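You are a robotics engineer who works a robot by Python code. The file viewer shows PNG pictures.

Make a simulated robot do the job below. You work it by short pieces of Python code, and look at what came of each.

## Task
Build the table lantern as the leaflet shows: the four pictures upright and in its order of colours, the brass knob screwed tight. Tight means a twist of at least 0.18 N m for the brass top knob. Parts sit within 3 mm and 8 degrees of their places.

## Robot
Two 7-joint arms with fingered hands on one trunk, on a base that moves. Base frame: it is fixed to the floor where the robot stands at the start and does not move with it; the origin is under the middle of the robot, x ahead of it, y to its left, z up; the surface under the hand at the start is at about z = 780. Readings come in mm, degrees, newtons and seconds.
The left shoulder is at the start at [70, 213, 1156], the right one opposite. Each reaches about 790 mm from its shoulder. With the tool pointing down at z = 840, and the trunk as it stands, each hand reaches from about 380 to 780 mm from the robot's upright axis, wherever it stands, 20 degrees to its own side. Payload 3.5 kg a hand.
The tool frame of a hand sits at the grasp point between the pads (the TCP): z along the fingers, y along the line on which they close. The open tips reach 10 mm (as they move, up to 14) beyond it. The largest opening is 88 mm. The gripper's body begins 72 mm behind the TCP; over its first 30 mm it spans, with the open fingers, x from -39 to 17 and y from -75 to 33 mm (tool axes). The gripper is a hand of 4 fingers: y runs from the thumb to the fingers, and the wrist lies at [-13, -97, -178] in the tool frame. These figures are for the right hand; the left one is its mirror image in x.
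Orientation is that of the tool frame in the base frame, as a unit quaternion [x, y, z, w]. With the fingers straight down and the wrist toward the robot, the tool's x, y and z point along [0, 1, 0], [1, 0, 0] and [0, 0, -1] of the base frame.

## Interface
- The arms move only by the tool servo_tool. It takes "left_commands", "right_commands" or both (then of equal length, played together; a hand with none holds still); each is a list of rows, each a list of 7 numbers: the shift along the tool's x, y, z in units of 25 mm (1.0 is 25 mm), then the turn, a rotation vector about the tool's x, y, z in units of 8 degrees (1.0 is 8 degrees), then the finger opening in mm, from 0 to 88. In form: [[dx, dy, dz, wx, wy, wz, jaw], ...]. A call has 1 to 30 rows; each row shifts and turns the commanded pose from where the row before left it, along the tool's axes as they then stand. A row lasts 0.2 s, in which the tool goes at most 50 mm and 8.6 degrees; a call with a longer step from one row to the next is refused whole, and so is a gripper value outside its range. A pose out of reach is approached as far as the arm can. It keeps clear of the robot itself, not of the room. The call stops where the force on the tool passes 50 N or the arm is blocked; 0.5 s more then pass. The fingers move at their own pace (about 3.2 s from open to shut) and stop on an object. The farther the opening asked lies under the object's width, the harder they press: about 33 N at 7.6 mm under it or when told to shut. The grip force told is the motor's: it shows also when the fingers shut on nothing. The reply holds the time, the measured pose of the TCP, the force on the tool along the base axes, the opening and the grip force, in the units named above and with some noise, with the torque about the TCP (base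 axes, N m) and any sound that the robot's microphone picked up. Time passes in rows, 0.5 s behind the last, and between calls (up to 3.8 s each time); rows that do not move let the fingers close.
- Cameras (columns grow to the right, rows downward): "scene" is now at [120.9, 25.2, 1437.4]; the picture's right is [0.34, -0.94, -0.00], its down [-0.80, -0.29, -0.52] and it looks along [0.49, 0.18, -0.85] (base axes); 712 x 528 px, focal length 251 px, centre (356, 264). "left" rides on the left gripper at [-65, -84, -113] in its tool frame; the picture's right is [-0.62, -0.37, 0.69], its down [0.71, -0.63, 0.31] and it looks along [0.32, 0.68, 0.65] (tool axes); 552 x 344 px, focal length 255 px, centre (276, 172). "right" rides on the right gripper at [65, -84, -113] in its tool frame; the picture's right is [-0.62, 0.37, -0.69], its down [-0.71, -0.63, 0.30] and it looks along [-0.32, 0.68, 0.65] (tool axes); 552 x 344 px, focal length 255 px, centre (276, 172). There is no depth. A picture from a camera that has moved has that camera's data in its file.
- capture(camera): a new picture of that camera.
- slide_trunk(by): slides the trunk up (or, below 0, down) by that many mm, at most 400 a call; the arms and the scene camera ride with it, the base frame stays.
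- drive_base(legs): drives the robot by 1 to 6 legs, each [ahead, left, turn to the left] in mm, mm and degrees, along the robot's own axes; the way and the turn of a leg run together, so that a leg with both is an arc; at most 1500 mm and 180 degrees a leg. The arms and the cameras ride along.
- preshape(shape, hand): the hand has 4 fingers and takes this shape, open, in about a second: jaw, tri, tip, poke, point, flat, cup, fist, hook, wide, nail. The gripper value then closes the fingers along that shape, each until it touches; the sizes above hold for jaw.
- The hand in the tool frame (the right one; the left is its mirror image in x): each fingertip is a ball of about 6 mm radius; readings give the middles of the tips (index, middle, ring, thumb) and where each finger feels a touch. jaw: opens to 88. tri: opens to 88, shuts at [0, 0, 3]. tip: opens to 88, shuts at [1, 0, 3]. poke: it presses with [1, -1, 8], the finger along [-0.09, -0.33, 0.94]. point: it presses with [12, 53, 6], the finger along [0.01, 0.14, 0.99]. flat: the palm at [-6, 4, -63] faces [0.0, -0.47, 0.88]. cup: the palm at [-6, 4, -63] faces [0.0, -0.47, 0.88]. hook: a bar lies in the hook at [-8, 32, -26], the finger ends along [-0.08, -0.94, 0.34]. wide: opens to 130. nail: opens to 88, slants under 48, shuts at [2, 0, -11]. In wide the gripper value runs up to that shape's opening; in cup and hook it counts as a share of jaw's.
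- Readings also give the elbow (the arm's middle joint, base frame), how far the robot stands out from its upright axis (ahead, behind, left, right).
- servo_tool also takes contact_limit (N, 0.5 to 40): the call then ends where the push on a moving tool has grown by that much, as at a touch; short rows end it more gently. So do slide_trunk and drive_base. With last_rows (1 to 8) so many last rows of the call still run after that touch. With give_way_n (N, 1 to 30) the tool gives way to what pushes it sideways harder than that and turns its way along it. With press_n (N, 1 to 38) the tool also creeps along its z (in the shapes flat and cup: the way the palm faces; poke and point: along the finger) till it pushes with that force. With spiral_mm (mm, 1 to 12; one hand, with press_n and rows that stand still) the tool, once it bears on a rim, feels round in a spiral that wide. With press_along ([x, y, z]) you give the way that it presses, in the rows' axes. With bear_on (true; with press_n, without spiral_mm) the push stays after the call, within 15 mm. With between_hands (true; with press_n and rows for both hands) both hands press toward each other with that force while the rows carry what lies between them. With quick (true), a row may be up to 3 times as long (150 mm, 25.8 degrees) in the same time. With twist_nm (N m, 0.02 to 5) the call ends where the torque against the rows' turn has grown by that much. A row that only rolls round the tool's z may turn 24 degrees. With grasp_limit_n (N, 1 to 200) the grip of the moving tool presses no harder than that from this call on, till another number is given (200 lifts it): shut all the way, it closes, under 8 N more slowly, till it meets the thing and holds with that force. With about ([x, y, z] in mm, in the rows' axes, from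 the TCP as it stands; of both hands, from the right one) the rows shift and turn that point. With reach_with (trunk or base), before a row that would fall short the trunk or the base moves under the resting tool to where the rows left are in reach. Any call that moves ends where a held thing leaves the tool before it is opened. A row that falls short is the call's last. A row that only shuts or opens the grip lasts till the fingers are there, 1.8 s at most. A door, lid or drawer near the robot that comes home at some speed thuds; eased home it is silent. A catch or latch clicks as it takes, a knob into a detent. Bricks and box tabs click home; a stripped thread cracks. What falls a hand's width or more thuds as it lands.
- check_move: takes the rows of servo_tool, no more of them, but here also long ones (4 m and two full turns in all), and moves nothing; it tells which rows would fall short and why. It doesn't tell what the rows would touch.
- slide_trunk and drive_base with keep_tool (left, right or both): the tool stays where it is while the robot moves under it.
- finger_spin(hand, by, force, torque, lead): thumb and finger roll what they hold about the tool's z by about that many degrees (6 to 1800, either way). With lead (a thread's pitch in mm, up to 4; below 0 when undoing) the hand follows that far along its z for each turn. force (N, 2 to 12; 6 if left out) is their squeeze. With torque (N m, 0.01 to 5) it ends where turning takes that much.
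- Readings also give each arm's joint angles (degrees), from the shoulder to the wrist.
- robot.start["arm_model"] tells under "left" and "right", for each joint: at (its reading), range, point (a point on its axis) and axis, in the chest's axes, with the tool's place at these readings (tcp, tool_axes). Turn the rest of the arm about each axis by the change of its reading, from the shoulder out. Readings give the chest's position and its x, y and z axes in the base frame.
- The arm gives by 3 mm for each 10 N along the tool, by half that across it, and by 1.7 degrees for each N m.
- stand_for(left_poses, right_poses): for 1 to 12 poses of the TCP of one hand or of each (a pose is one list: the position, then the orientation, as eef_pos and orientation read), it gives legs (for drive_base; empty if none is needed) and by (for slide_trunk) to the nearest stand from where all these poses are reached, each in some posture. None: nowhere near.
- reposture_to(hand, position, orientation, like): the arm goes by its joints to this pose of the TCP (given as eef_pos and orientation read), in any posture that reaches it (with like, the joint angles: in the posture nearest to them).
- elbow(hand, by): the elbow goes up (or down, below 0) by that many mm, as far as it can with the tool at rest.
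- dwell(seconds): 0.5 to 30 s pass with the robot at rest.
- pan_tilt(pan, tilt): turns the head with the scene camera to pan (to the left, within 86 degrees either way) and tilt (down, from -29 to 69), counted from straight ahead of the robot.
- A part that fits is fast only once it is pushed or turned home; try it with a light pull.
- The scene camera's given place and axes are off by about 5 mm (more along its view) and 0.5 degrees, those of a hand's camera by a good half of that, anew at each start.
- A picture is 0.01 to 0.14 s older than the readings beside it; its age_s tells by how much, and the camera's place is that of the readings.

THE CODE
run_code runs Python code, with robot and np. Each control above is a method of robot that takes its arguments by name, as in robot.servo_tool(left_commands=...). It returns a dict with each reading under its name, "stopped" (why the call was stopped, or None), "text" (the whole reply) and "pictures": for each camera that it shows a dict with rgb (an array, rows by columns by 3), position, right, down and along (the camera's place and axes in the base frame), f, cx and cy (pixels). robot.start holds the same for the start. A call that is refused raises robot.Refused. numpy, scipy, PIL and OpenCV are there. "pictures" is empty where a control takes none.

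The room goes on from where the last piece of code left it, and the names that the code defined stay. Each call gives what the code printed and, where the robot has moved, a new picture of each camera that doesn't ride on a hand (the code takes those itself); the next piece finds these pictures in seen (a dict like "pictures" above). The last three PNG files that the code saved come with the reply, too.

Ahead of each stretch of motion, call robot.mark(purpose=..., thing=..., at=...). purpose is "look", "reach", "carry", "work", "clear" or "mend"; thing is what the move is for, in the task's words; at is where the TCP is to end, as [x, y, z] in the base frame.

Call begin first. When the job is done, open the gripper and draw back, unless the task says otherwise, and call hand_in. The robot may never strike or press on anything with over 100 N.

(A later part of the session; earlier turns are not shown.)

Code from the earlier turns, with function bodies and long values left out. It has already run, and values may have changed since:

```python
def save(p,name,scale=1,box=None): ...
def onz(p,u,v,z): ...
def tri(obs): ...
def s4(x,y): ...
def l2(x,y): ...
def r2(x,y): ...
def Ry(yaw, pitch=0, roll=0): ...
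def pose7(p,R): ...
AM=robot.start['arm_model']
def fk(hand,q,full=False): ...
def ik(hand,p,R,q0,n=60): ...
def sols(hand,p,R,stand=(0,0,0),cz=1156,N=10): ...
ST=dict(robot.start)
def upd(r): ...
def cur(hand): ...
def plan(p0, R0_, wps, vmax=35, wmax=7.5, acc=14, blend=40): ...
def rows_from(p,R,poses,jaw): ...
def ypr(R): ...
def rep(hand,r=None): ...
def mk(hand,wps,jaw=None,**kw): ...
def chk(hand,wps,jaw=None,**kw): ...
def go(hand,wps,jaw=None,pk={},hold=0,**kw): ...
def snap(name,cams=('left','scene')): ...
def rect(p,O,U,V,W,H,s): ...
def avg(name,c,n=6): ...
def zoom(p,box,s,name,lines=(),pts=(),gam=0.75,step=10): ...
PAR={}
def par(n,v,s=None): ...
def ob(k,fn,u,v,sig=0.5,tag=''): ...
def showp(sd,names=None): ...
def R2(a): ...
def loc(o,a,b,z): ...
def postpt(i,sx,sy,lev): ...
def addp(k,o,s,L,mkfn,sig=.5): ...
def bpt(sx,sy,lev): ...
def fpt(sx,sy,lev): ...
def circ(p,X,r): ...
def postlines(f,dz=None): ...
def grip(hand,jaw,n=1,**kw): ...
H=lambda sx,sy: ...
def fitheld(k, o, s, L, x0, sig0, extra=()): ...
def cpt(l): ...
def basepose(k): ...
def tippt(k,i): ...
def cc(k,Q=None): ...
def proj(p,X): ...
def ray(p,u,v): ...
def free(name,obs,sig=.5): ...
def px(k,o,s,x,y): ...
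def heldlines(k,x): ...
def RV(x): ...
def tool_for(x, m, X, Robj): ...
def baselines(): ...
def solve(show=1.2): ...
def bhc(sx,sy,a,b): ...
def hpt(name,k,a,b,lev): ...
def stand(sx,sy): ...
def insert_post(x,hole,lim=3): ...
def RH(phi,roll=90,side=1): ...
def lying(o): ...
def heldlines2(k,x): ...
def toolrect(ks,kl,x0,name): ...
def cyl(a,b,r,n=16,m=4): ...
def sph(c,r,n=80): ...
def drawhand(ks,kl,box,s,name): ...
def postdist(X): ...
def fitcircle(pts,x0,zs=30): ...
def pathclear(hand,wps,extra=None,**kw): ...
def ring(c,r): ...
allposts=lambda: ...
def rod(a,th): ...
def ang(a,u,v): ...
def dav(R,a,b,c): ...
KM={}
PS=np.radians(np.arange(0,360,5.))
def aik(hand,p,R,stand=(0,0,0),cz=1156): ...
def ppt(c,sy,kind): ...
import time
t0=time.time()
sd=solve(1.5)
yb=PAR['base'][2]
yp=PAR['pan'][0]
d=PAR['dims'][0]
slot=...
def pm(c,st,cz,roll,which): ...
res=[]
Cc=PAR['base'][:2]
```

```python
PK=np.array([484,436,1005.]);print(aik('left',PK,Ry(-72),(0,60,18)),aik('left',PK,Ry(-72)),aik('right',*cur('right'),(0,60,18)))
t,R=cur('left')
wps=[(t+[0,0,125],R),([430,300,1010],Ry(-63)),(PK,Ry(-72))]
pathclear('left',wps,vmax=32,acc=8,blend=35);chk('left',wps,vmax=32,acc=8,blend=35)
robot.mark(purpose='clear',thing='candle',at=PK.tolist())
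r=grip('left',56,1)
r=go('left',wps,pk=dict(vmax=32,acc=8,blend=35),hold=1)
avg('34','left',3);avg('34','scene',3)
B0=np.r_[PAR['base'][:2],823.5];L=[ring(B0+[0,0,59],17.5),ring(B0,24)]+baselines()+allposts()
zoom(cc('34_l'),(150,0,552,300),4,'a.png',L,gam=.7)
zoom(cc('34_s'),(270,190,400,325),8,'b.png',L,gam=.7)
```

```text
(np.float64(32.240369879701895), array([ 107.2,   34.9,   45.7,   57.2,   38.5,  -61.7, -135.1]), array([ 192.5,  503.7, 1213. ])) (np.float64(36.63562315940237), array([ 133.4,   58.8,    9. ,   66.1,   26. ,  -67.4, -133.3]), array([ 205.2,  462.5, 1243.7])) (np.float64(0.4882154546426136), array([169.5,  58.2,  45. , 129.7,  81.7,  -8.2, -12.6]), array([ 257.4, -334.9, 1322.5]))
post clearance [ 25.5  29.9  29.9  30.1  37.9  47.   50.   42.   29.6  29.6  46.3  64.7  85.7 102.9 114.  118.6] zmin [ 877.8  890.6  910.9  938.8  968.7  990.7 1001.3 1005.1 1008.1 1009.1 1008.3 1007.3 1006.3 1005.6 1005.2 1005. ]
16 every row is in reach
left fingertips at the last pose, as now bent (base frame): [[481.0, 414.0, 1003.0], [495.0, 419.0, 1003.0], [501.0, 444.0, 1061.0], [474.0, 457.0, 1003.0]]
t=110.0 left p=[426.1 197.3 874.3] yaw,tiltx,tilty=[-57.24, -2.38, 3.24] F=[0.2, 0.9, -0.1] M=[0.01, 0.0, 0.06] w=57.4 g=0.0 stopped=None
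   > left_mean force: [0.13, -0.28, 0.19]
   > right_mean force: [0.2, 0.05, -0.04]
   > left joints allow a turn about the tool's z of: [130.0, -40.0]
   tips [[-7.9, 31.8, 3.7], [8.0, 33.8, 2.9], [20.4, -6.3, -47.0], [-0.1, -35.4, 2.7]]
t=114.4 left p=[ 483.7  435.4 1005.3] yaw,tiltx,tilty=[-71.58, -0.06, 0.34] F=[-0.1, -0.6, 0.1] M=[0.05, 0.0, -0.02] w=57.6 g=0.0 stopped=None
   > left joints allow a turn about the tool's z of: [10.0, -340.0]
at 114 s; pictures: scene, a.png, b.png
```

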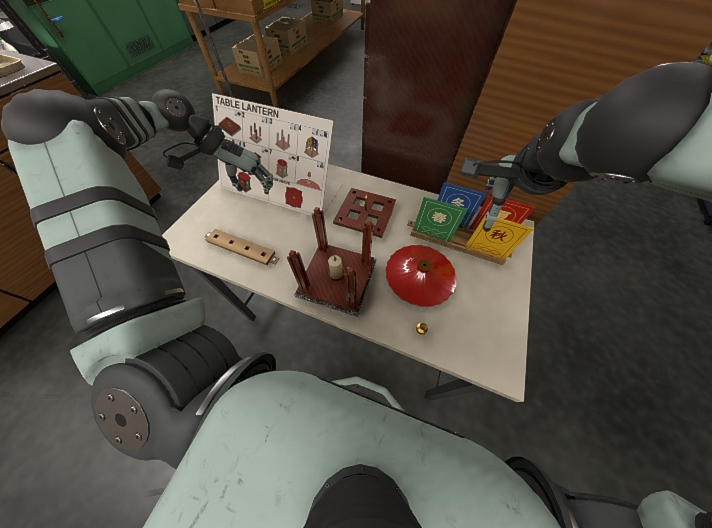

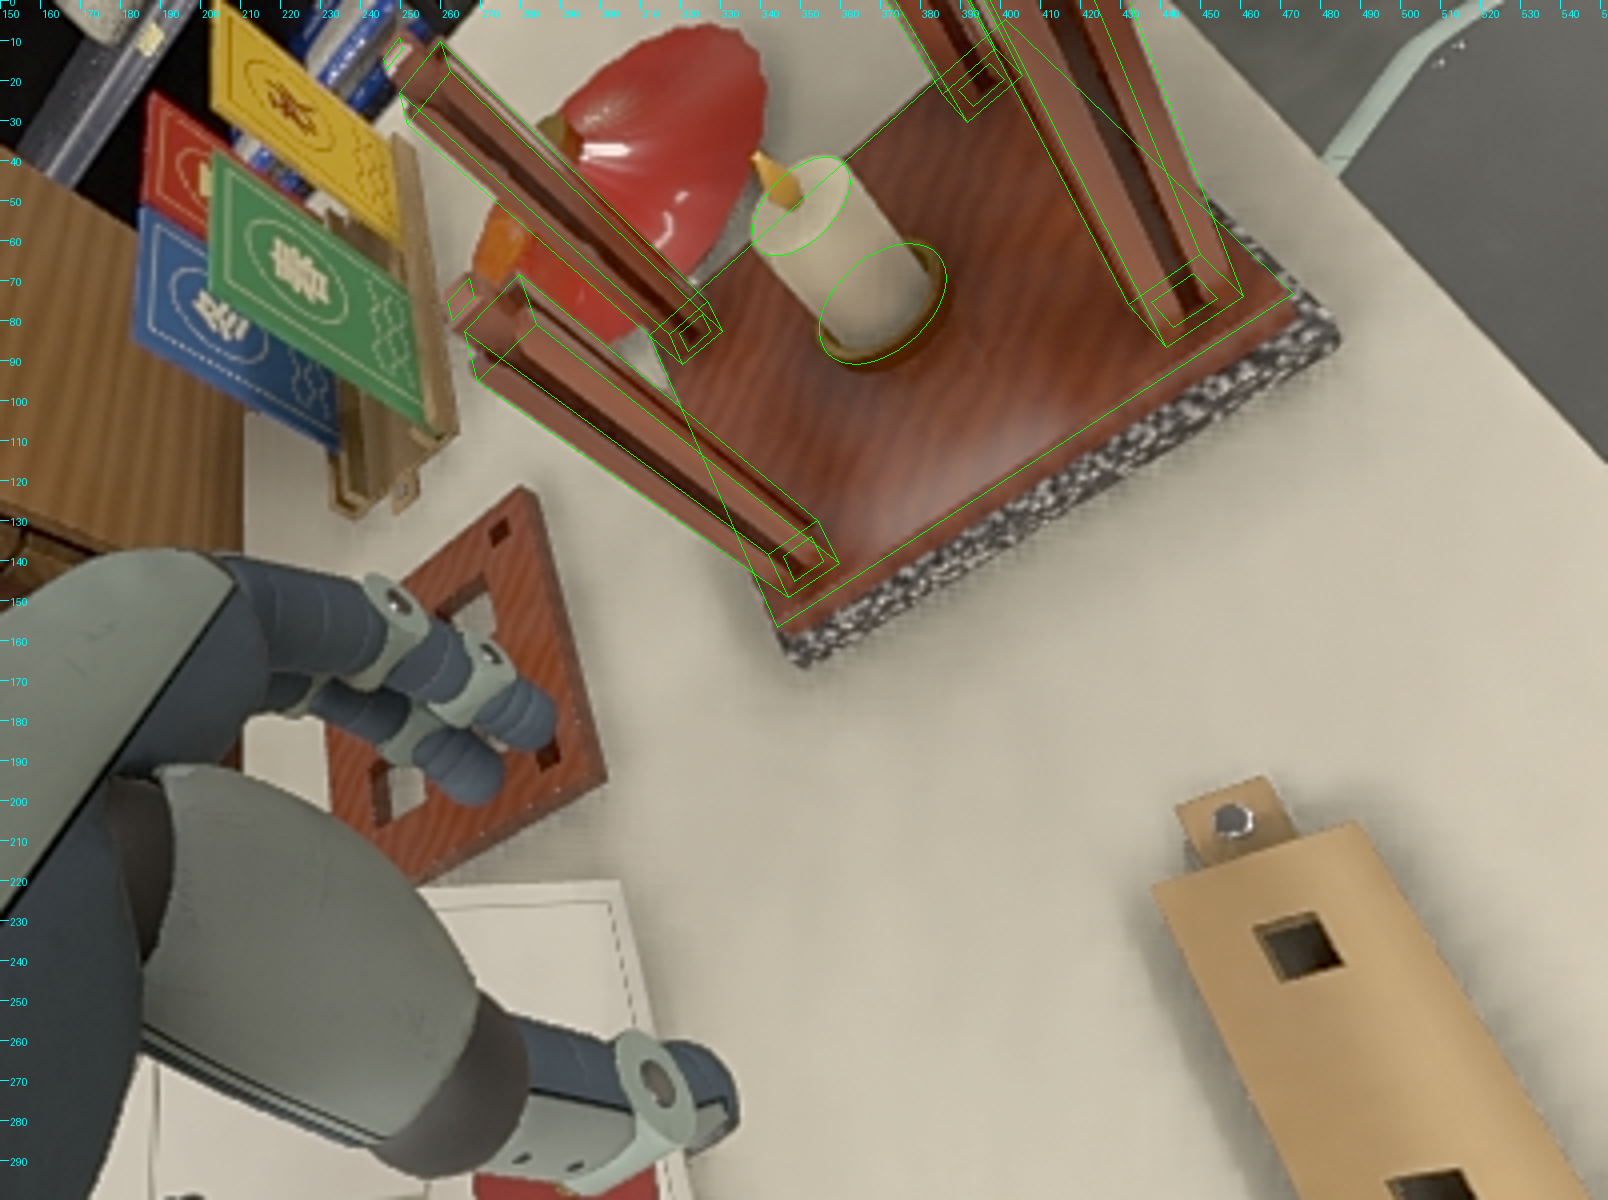

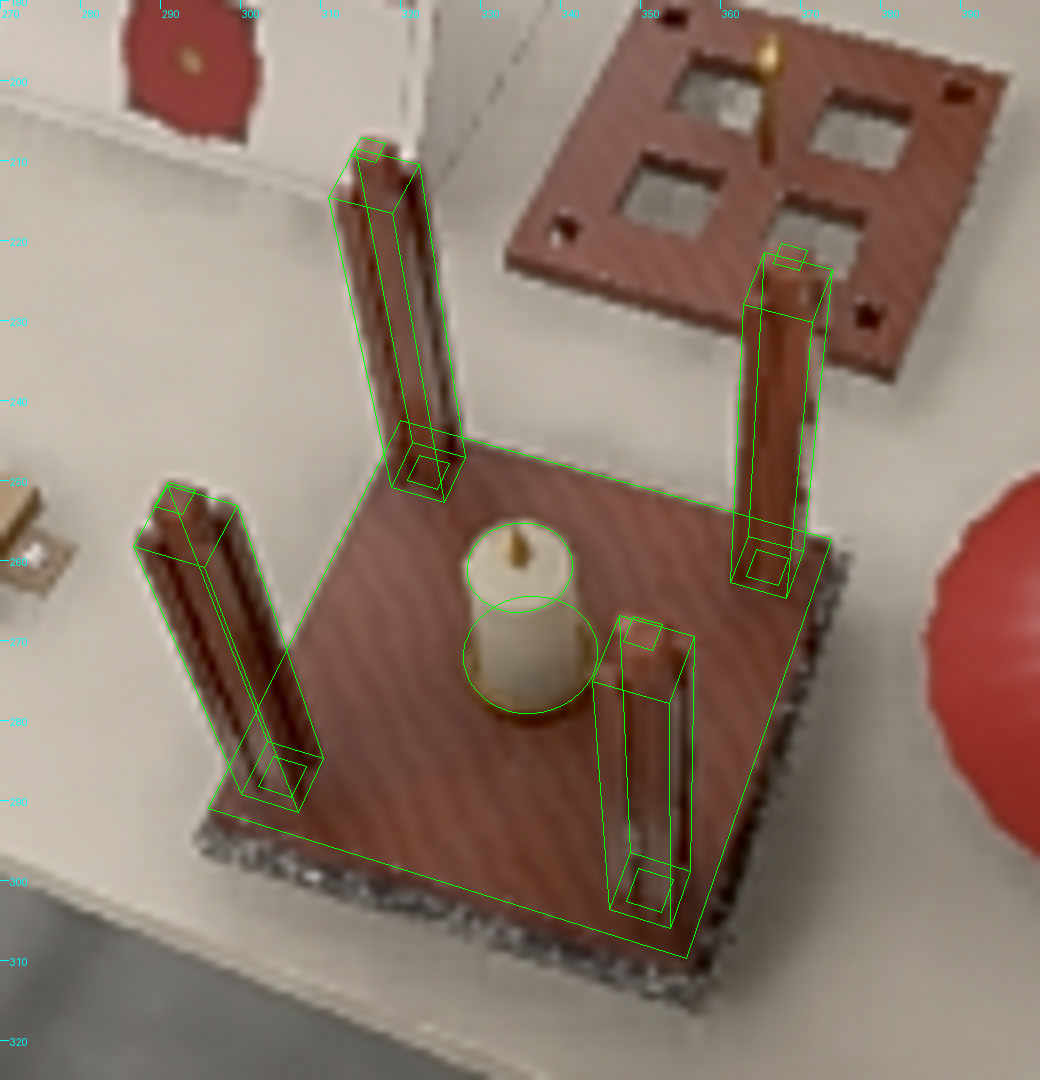

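```python
yp=PAR['pan'][0];g=np.r_[PAR['pan_y'],930]
print([round(aik('right',np.r_[g[:2],z],Ry(yp))[0]) for z in (930,970,1050)])
wps=[(g+[0,0,70],Ry(yp)),(g+[0,0,42],None)]
chk('right',wps+[(g,None)],40,vmax=30,acc=9,blend=20)
robot.mark(purpose='reach',thing='yellow picture',at=g.tolist())
r=upd(robot.preshape(shape='tri',hand='right'))
r=go('right',wps,40,pk=dict(vmax=30,acc=9,blend=20),hold=1);print(ST['right_fingertips'],ST['right_joint angles'])
avg('35','right',3);avg('35','scene',3);avg('35','left',3)
def panlines(f,H_=160):
    yaw,zt,fw,ft,pw,th=PAR['pan']
    L=[[f(a*pw,s*th,z) for a,z in [(1,0),(-1,0),(-1,H_),(1,H_),(1,0)]] for s in (1,-1)]
    return L+[[f(a*fw,-th,z) for a,z in [(1,ft),(-1,ft),(-1,H_-ft),(1,H_-ft),(1,ft)]]]
def rackpan(c): return panlines(lambda a,s,z:loc(np.r_[PAR['pan_'+c],PAR['pan'][0]],s,a,PAR['pan'][1]-z))
p=cc('35_r');t,R=p['tcp']
zoom(p,(0,0,400,344),4,'a.png',sum([rackpan(c) for c in 'gybr'],[])+[circ(p,t+R@np.array(x),6) for x in p['tips']],gam=.7)
zoom(p,(0,0,400,344),4,'b.png',gam=.7)
```

```text
[43, 42, 39]
14 every row is in reach
right fingertips at the last pose, as now bent (base frame): [[709.0, -201.0, 928.0], [709.0, -215.0, 927.0], [709.0, -229.0, 929.0], [610.0, -202.0, 929.0]]
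t=119.1 right p=[ 656.5 -204.3  972.2] yaw,tiltx,tilty=[-2.11, 0.09, 0.24] F=[-0.7, 0.2, -0.2] M=[-0.02, -0.01, 0.05] w=40.4 g=0.0 stopped=None
   > right joints allow a turn about the tool's z of: [60.0, -80.0]
[[6.8, 25.0, 3.6], [-6.6, 26.6, 3.3], [-20.9, -6.6, -46.9], [-0.1, -25.7, 2.0]] [123.5, 19.2, 32.9, 78.2, 32.9, -6.0, -23.8]
at 119 s; pictures: scene, a.png, b.png
```

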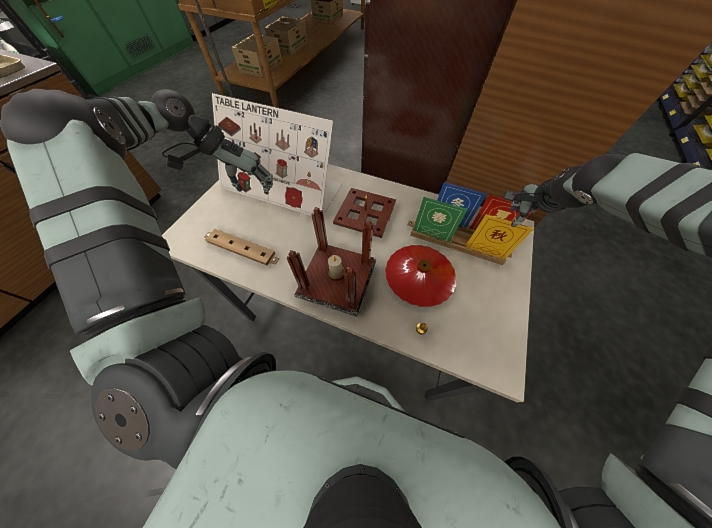

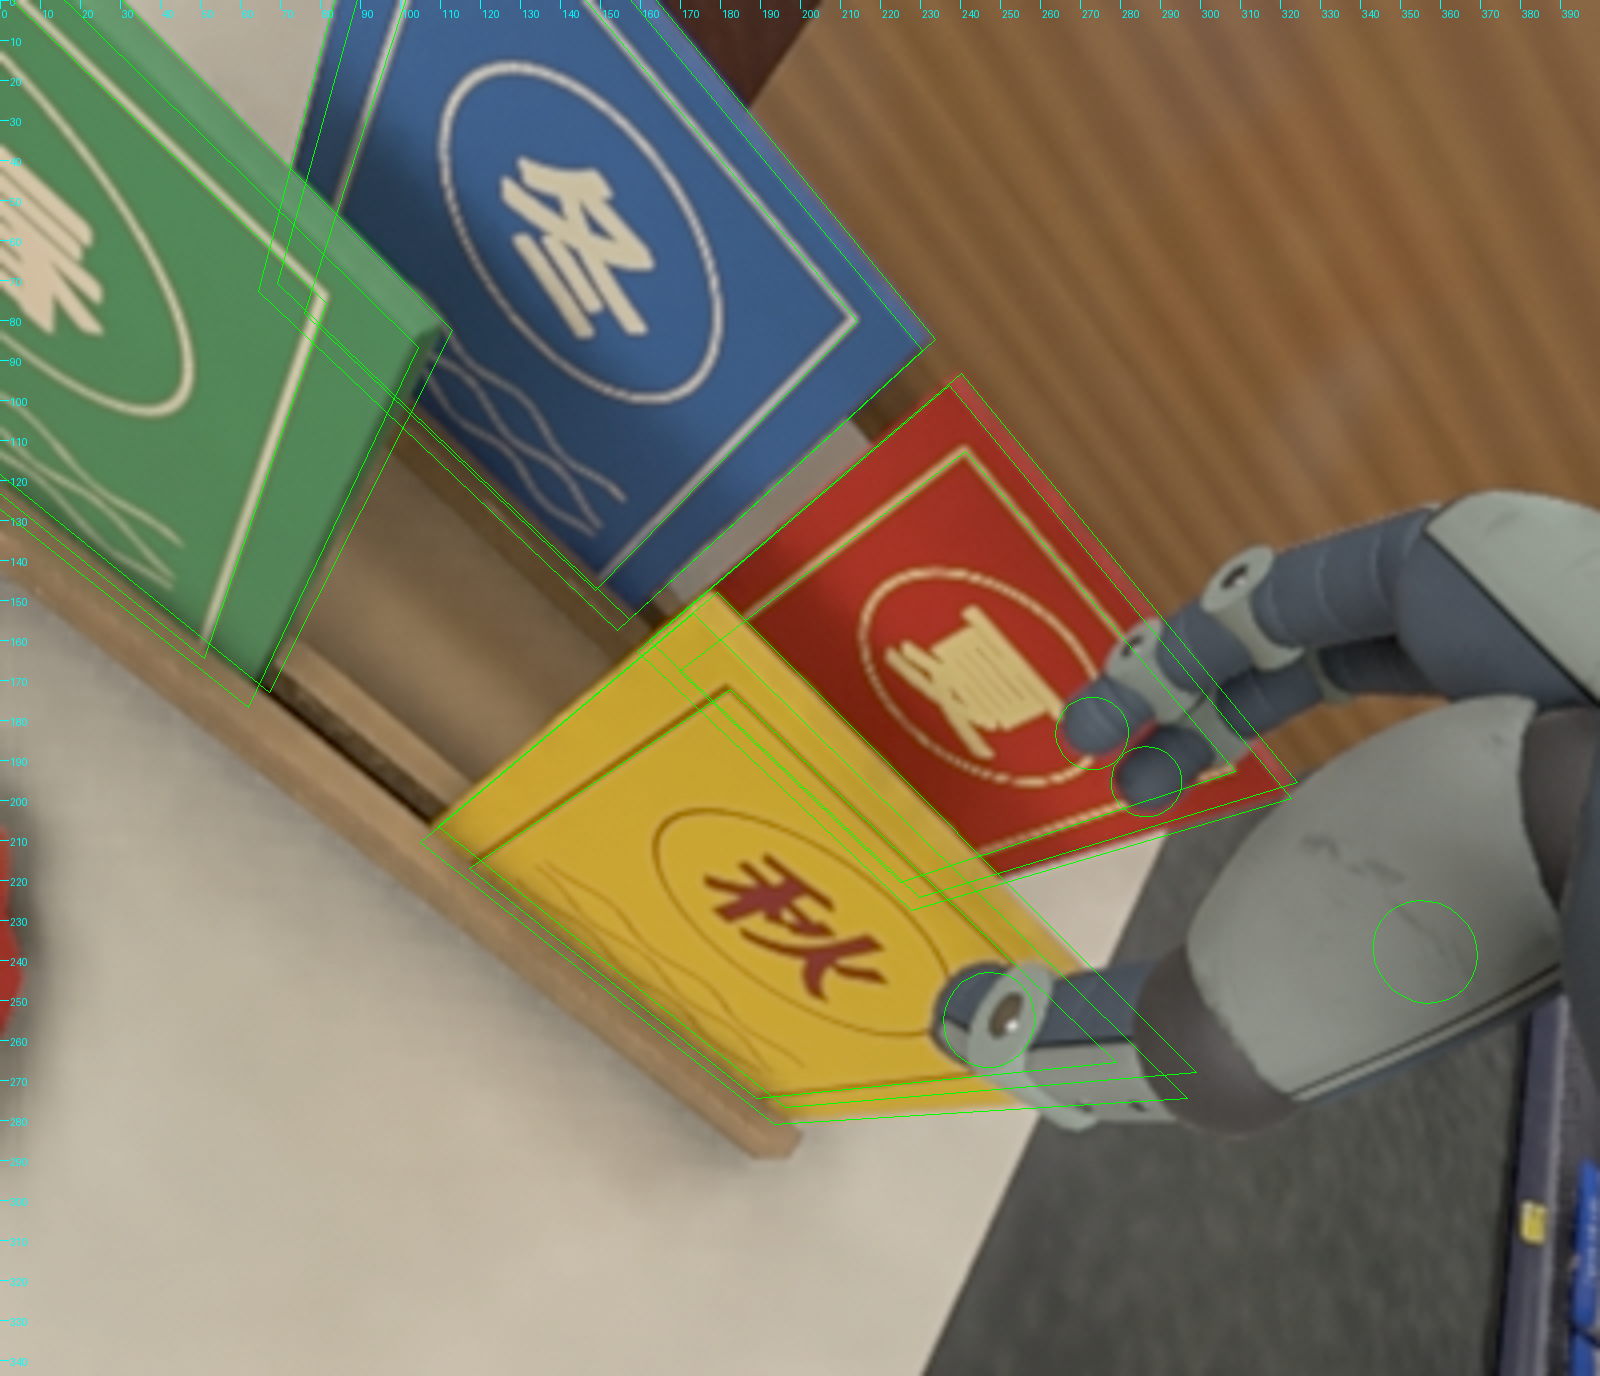

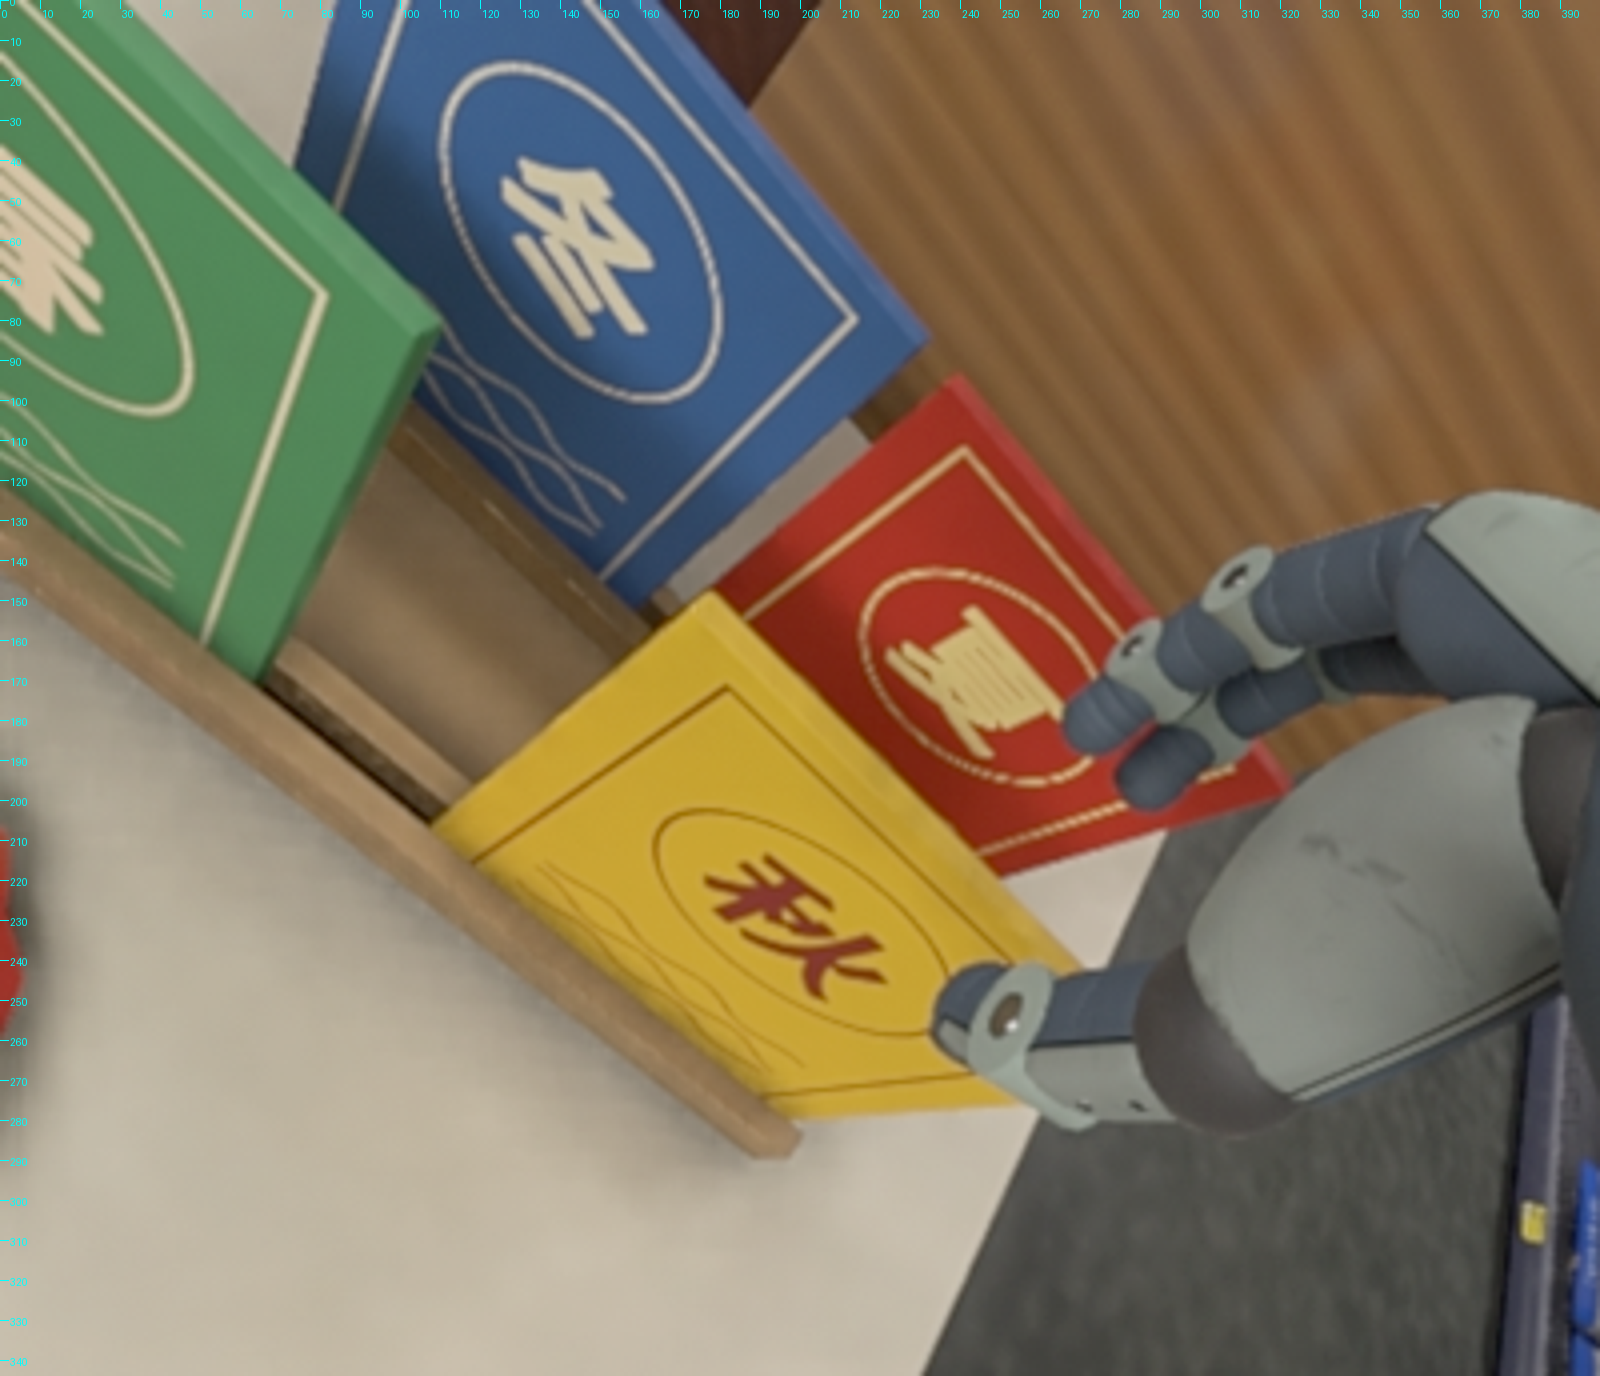

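```python
addp('35_r',(0,0),4,[('g',-1,0,322,294),('b',-1,0,853,318),('r',1,0,965,452),('y',1,0,727,687),('g',-1,1,447,324),('g',-1,-1,417,341),('b',-1,1,933,336),('r',1,1,958,373),('y',1,1,712,589)],ppt,.4)
addp('35_r',(0,0),4,[('35_r',0,1094,723),('35_r',1,1148,777)],tippt,1.5)
sd=solve(1.5);showp(sd,['cam_r','pan','pan_g','pan_y','pan_b','pan_r'])
yp=PAR['pan'][0];g=np.r_[PAR['pan_y'],930]
r=go('right',[(g,Ry(yp))],26,pk=dict(vmax=16,acc=7),hold=1)
r=grip('right',0,4,grasp_limit_n=12)
avg('36','right',2)
t,R=cur('right');x0=np.r_[R.T@(np.r_[PAR['pan_y'],PAR['pan'][1]]-t),0,0,0];print(x0)
p=cc('36_r');t,R=p['tcp']
zoom(p,(80,80,400,320),4,'a.png',rackpan('y')+[circ(p,t+R@np.array(x),6) for x in p['tips']],gam=.8)
```

```text
cost 204.6 n 438
  out 3_l postpt(3, -1, -1, 1) [291.  220.6] [-1.1 -1.3]
  out 0_r ppt('g', -1, -1) [235.3 158.6] [ 1.  -0.8]
cam_r [-2.59, 1.71, 1.52, 0.16, -0.06, 0.11] +- [0.8, 0.7, 1.3, 0.1, 0.1, 0.1]
pan [-2.19, 946.17, 48.42, 8.1, 60.88, 2.6] +- [0.2, 0.9, 0.2, 0.3, 0.2, 0.1]
pan_g [668.06, -33.21] +- [0.9, 0.7]
pan_y [661.48, -202.71] +- [0.9, 0.9]
pan_b [746.3, -76.06] +- [1.1, 0.7]
pan_r [740.6, -206.17] +- [1.2, 0.9]
t=120.7 right p=[ 665.9 -204.2  929.9] yaw,tiltx,tilty=[-2.68, 0.0, 0.0] F=[0.4, 0.1, 0.7] M=[-0.01, 0.04, 0.01] w=26.1 g=0.1 stopped=None
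   > right joints allow a turn about the tool's z of: [50.0, -70.0]
t=123.0 right p=[ 666.2 -203.1  929.4] yaw,tiltx,tilty=[-2.51, 0.0, 0.16] F=[-0.5, 0.1, -0.3] M=[0.01, -0.02, -0.03] w=0.5 g=11.6 stopped=None
   > left_mean force: [0.01, -0.06, 0.11]
   > right_mean force: [-0.04, -0.07, 0.21]
   > right_touch: [[5.7, 0.7, 3.2], [-6.0, 0.6, 2.7], -, [0.0, -4.0, 1.8]]
   > right joints allow a turn about the tool's z of: [50.0, -70.0]
   tips [[7.9, 5.0, 2.4], [-5.6, 5.7, 2.6], [-20.1, -5.7, -52.2], [0.1, -8.6, 2.0]]
[  0.2  -4.7 -16.8   0.    0.    0. ]
at 123 s; pictures: scene, a.png
```

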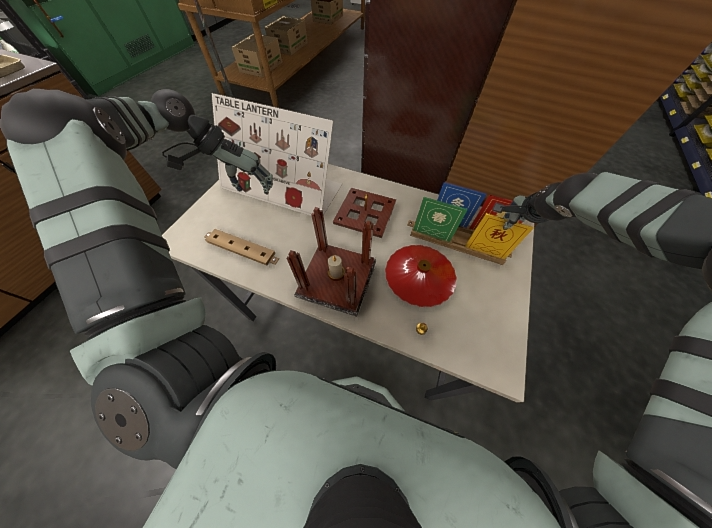

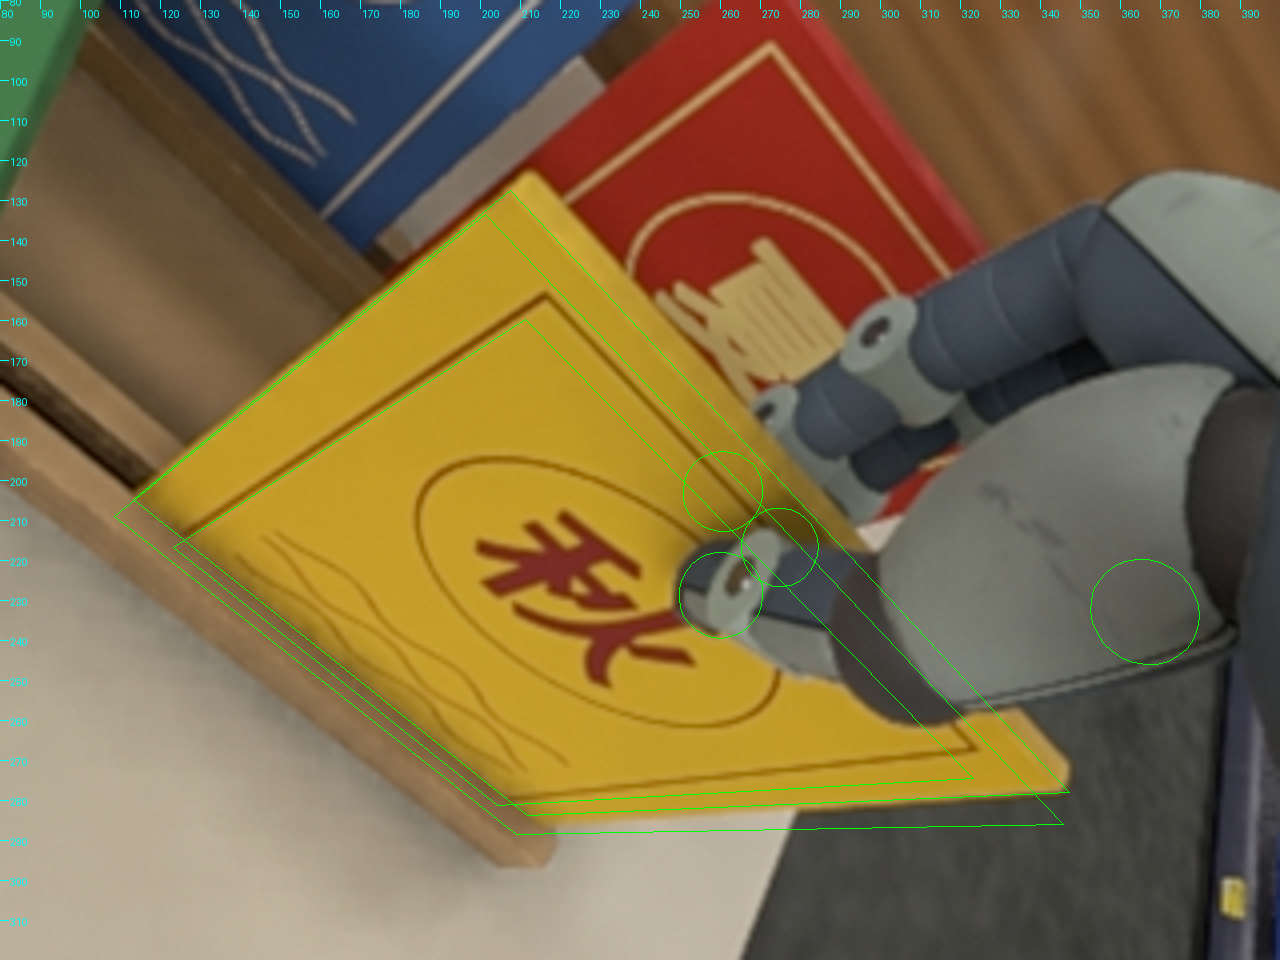

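```python
t,R=cur('right');sy_=np.r_[slot['y'][0],956]
robot.mark(purpose='carry',thing='yellow picture',at=sy_.tolist())
wps=[(t+[-1,0,45],R),([615,-175,1135],Ry(12))]
chk('right',wps,vmax=26,acc=5,blend=25)
r=go('right',wps,pk=dict(vmax=26,acc=5,blend=25));print(ST['right_fingertips'])
avg('37','right',2)
zoom(cc('37_r'),(80,100,370,310),5,'a.png',gam=.9)
```

```text
14 every row is in reach
right fingertips at the last pose, as now bent (base frame): [[617.0, -166.0, 1132.0], [620.0, -179.0, 1132.0], [612.0, -196.0, 1187.0], [606.0, -176.0, 1133.0]]
t=126.1 right p=[ 614.6 -174.1 1134.9] yaw,tiltx,tilty=[12.02, -0.22, -0.27] F=[0.9, -0.7, -0.2] M=[0.0, -0.02, -0.01] w=0.0 g=11.8 stopped=None
   > right_touch: [[7.7, 2.1, 3.3], [-6.2, 1.2, 3.0], -, [1.2, -3.9, 3.1]]
   > right joints allow a turn about the tool's z of: [70.0, -70.0]
[[7.9, 4.9, 3.8], [-5.6, 5.7, 2.6], [-20.6, -4.5, -55.1], [1.3, -7.1, 2.3]]
at 126 s; pictures: scene, a.png
```

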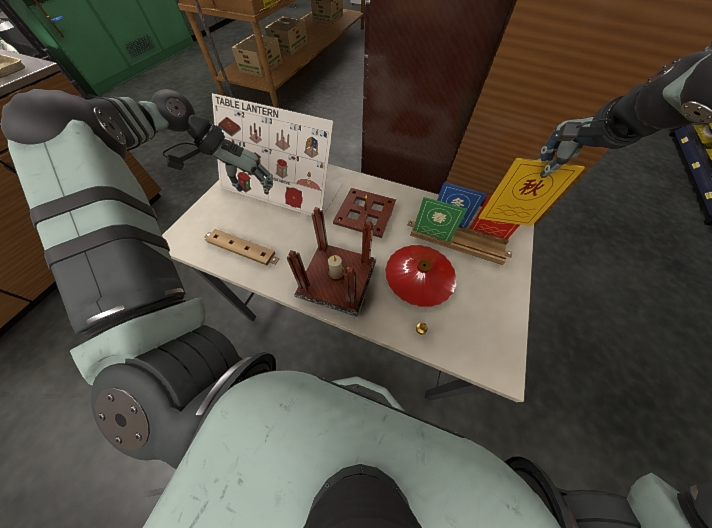

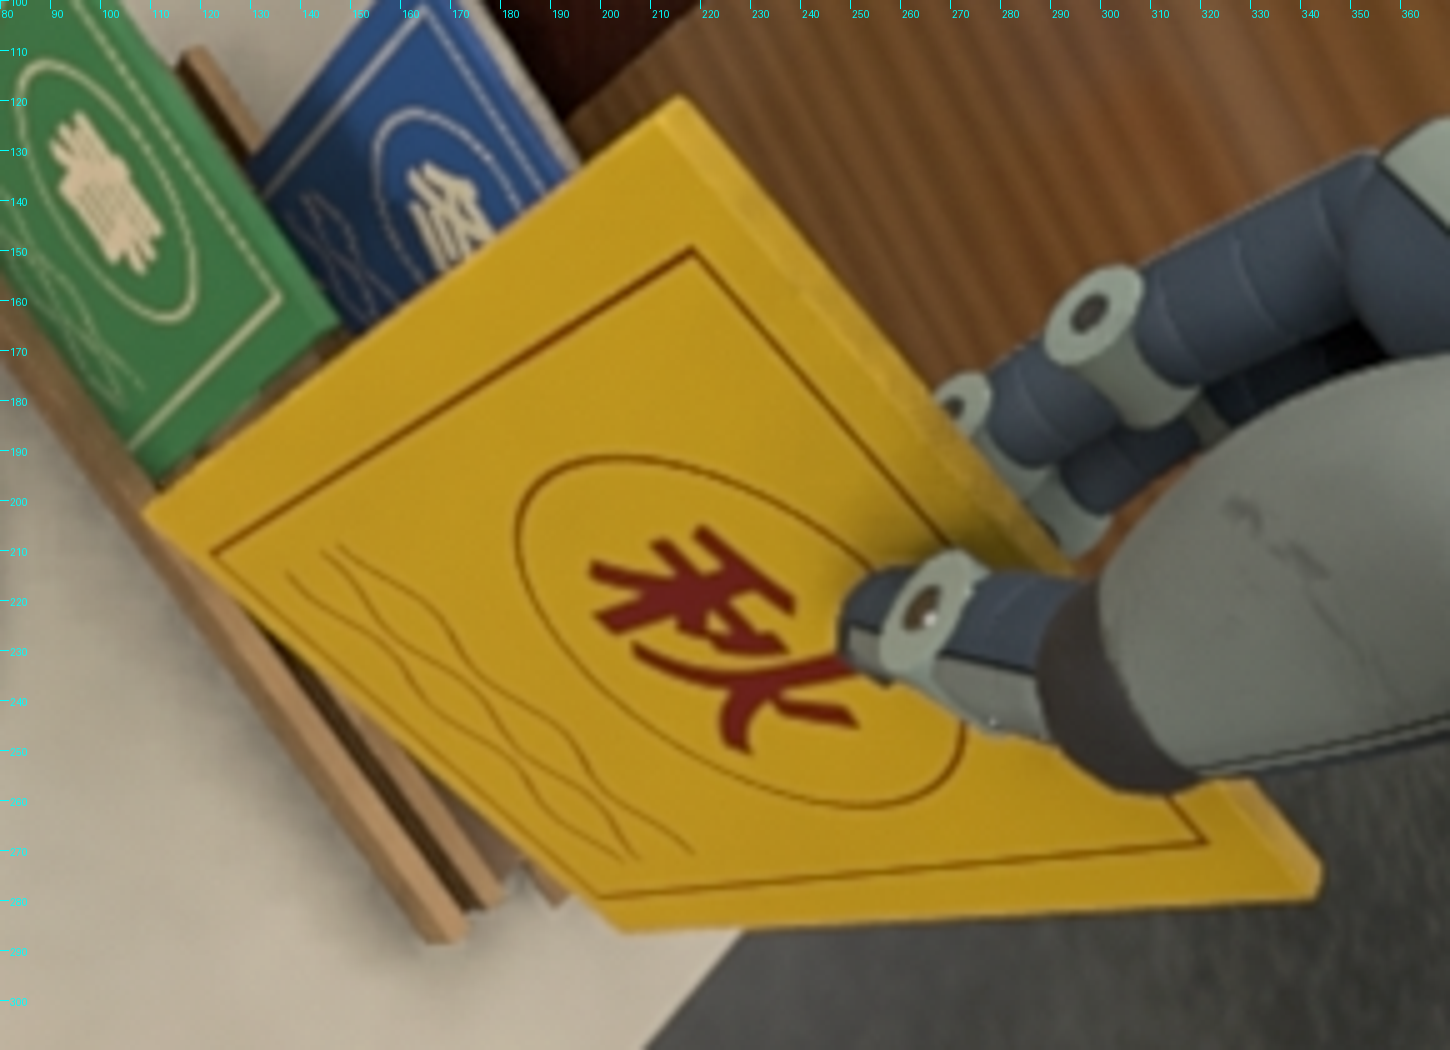

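```python
PH=160.
def panpts(**k):
    yaw,zt,fw,ft,pw,th=PAR['pan']
    M=dict(TL=(fw,-th,ft),TR=(-fw,-th,ft),BL=(fw,-th,PH-ft),BR=(-fw,-th,PH-ft),oBL=(pw,-th,PH),oBR=(-pw,-th,PH),oTL=(pw,th,0),oTR=(-pw,-th,0),oTRb=(-pw,th,0))
    return [(M[n],*v) for n,v in k.items()]
for PH in (158.,160.,162.):
    x=fitheld('37_r',(80,100),5,panpts(TL=(692,250),TR=(1208,843),BL=(213,553),BR=(600,897),oBL=(140,513),oBR=(622,935),oTL=(682,91),oTR=(1316,898),oTRb=(1326,866)),np.array([0.2,-1.2,-16.8,0,0,0]),np.array([2,1,2,5,5,10.]))
print(aik('right',[615,-175,1135],Ry(12)))
```

```text
held [0.81, 0.79, -16.07, 1.77, 1.32, 1.65] res [-0.0, -0.1, 0.1, 0.1, -0.3, -0.1, 0.6, -0.0, -0.4, -0.2, 0.4, 0.2, 0.1, 0.0, 0.1, 0.6, -0.5, -0.4]
held [0.84, 0.84, -16.03, 1.54, 1.17, 1.74] res [-0.1, -0.2, 0.2, 0.1, -0.2, 0.1, 0.2, -0.3, -0.0, 0.1, 0.0, -0.0, 0.0, 0.0, 0.2, 0.7, -0.3, -0.3]
held [0.87, 0.89, -16.0, 1.32, 1.02, 1.83] res [-0.1, -0.2, 0.2, 0.1, -0.0, 0.3, -0.3, -0.5, 0.3, 0.4, -0.4, -0.3, -0.1, 0.0, 0.3, 0.7, -0.2, -0.3]
(np.float64(31.734057605962334), array([138.3,  22.6,  47.1,  77.1,  48.1, -22.7, -41.1]), array([ 272.9, -307.2, 1353. ]))
at 126 s; pictures: none, as the robot has not moved
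```

```python
PH=160.;x=np.array([0.84,0.84,-16.03,1.54,1.17,1.74])
r=upd(robot.drive_base(legs=[[9,60,18]],keep_tool='left'));rep('right',r);rep('left');print(ST['robot x, y, heading'],ST['chest position'])
r=upd(robot.pan_tilt(pan=2,tilt=56))
ZT=PAR['base'][3]+PAR['post'][4]-PAR['post'][2];print('tenon top',ZT)
T,RT=tool_for(x,[0,0,PH],np.r_[slot['y'][0],ZT+10],Ry(slot['y'][1]));print(T)
t,R=cur('right')
wps=[(t+[-35,25,24],Ry(40)),(T+[8,-8,14],RT),(T,RT)]
chk('right',wps+[(T-[0,0,186],RT)],vmax=26,acc=5,blend=25)
avg('38','scene',3)
zoom(cc('38_s'),(270,170,560,345),5,'a.png',baselines()+allposts()+sum([rackpan(c) for c in 'gbr'],[]),gam=.7)
```

```text
t=129.4 right p=[ 638.3   79.2 1133.6] yaw,tiltx,tilty=[29.74, -0.27, -0.24] F=[-0.1, 0.0, 0.3] M=[0.01, 0.0, -0.04] w=0.0 g=12.2 stopped=None
   > right_touch: [[8.7, 2.0, 4.4], [-6.2, 0.8, 2.8], -, [0.3, -3.1, 3.5]]
t=129.4 left p=[ 484.9  432.2 1005.3] yaw,tiltx,tilty=[-72.06, -0.49, 0.15] F=[0.4, 0.5, 0.4] M=[0.01, 0.04, 0.05] w=57.6 g=0.1 stopped=None
[-1.1, 62.4, 17.6] [4.6, 61.4, 1156.8]
tenon top 988.8498988153385
[ 423.3  265.6 1142.8]
24 every row is in reach
right fingertips at the last pose, as now bent (base frame): [[415.0, 271.0, 953.0], [429.0, 272.0, 954.0], [443.0, 262.0, 1012.0], [423.0, 259.0, 954.0]]
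at 131 s; pictures: scene, a.png
```

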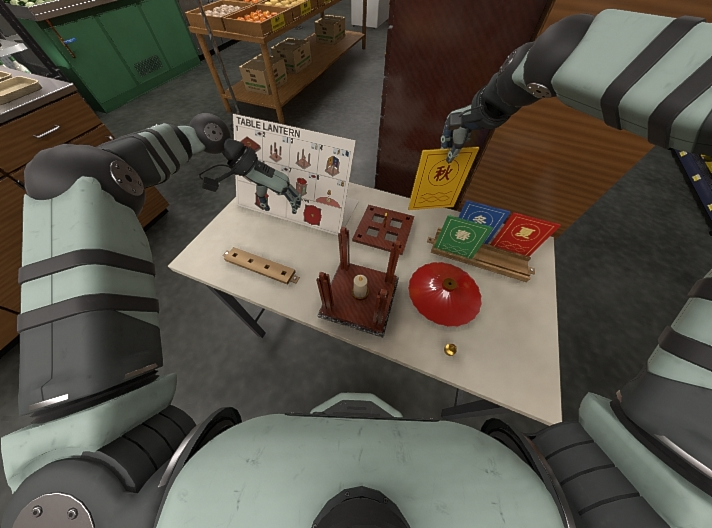

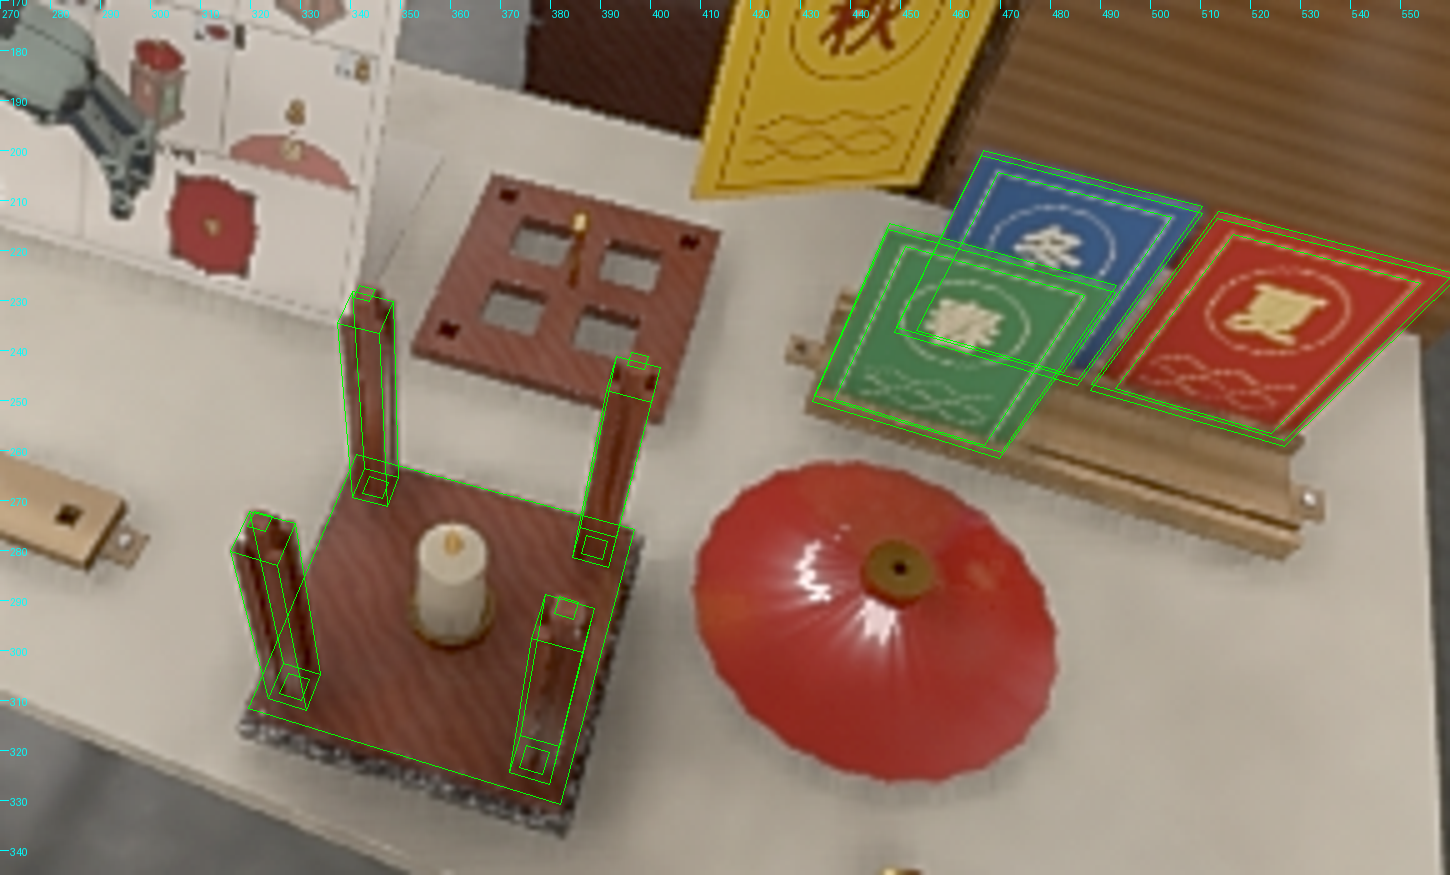

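```python
r=go('right',wps,pk=dict(vmax=26,acc=5,blend=25),hold=1);print(ST['right_joint angles'])
for c in ('right','left','scene'): avg('39',c,3)
def heldpan(k,x):
    t,R=cc(k)['tcp'];return panlines(lambda a,s,z:t+R@(x[:3]+RV(x[3:])@[a,s,z]))
L=allposts()+heldpan('39_r',x)
zoom(cc('39_r'),(0,110,360,344),4,'a.png',L+baselines(),gam=.7)
zoom(cc('39_s'),(295,180,375,300),10,'b.png',L,gam=.7)
zoom(cc('39_l'),(180,0,400,130),6,'c.png',L,gam=.7)
```

```text
t=134.2 right p=[ 421.4  265.1 1143.9] yaw,tiltx,tilty=[93.92, 1.21, 1.65] F=[-0.2, -1.1, -1.4] M=[0.0, 0.05, -0.02] w=0.0 g=11.8 stopped=None
   > right_touch: [[8.1, 1.4, 3.6], [-6.2, 1.4, 2.5], -, [0.9, -3.0, 3.6]]
   > right joints allow a turn about the tool's z of: [90.0, -90.0]
[143.1, 12.8, 55.3, 93.4, 16.6, -36.8, -55.6]
at 134 s; pictures: scene, a.png, b.png, c.png
```

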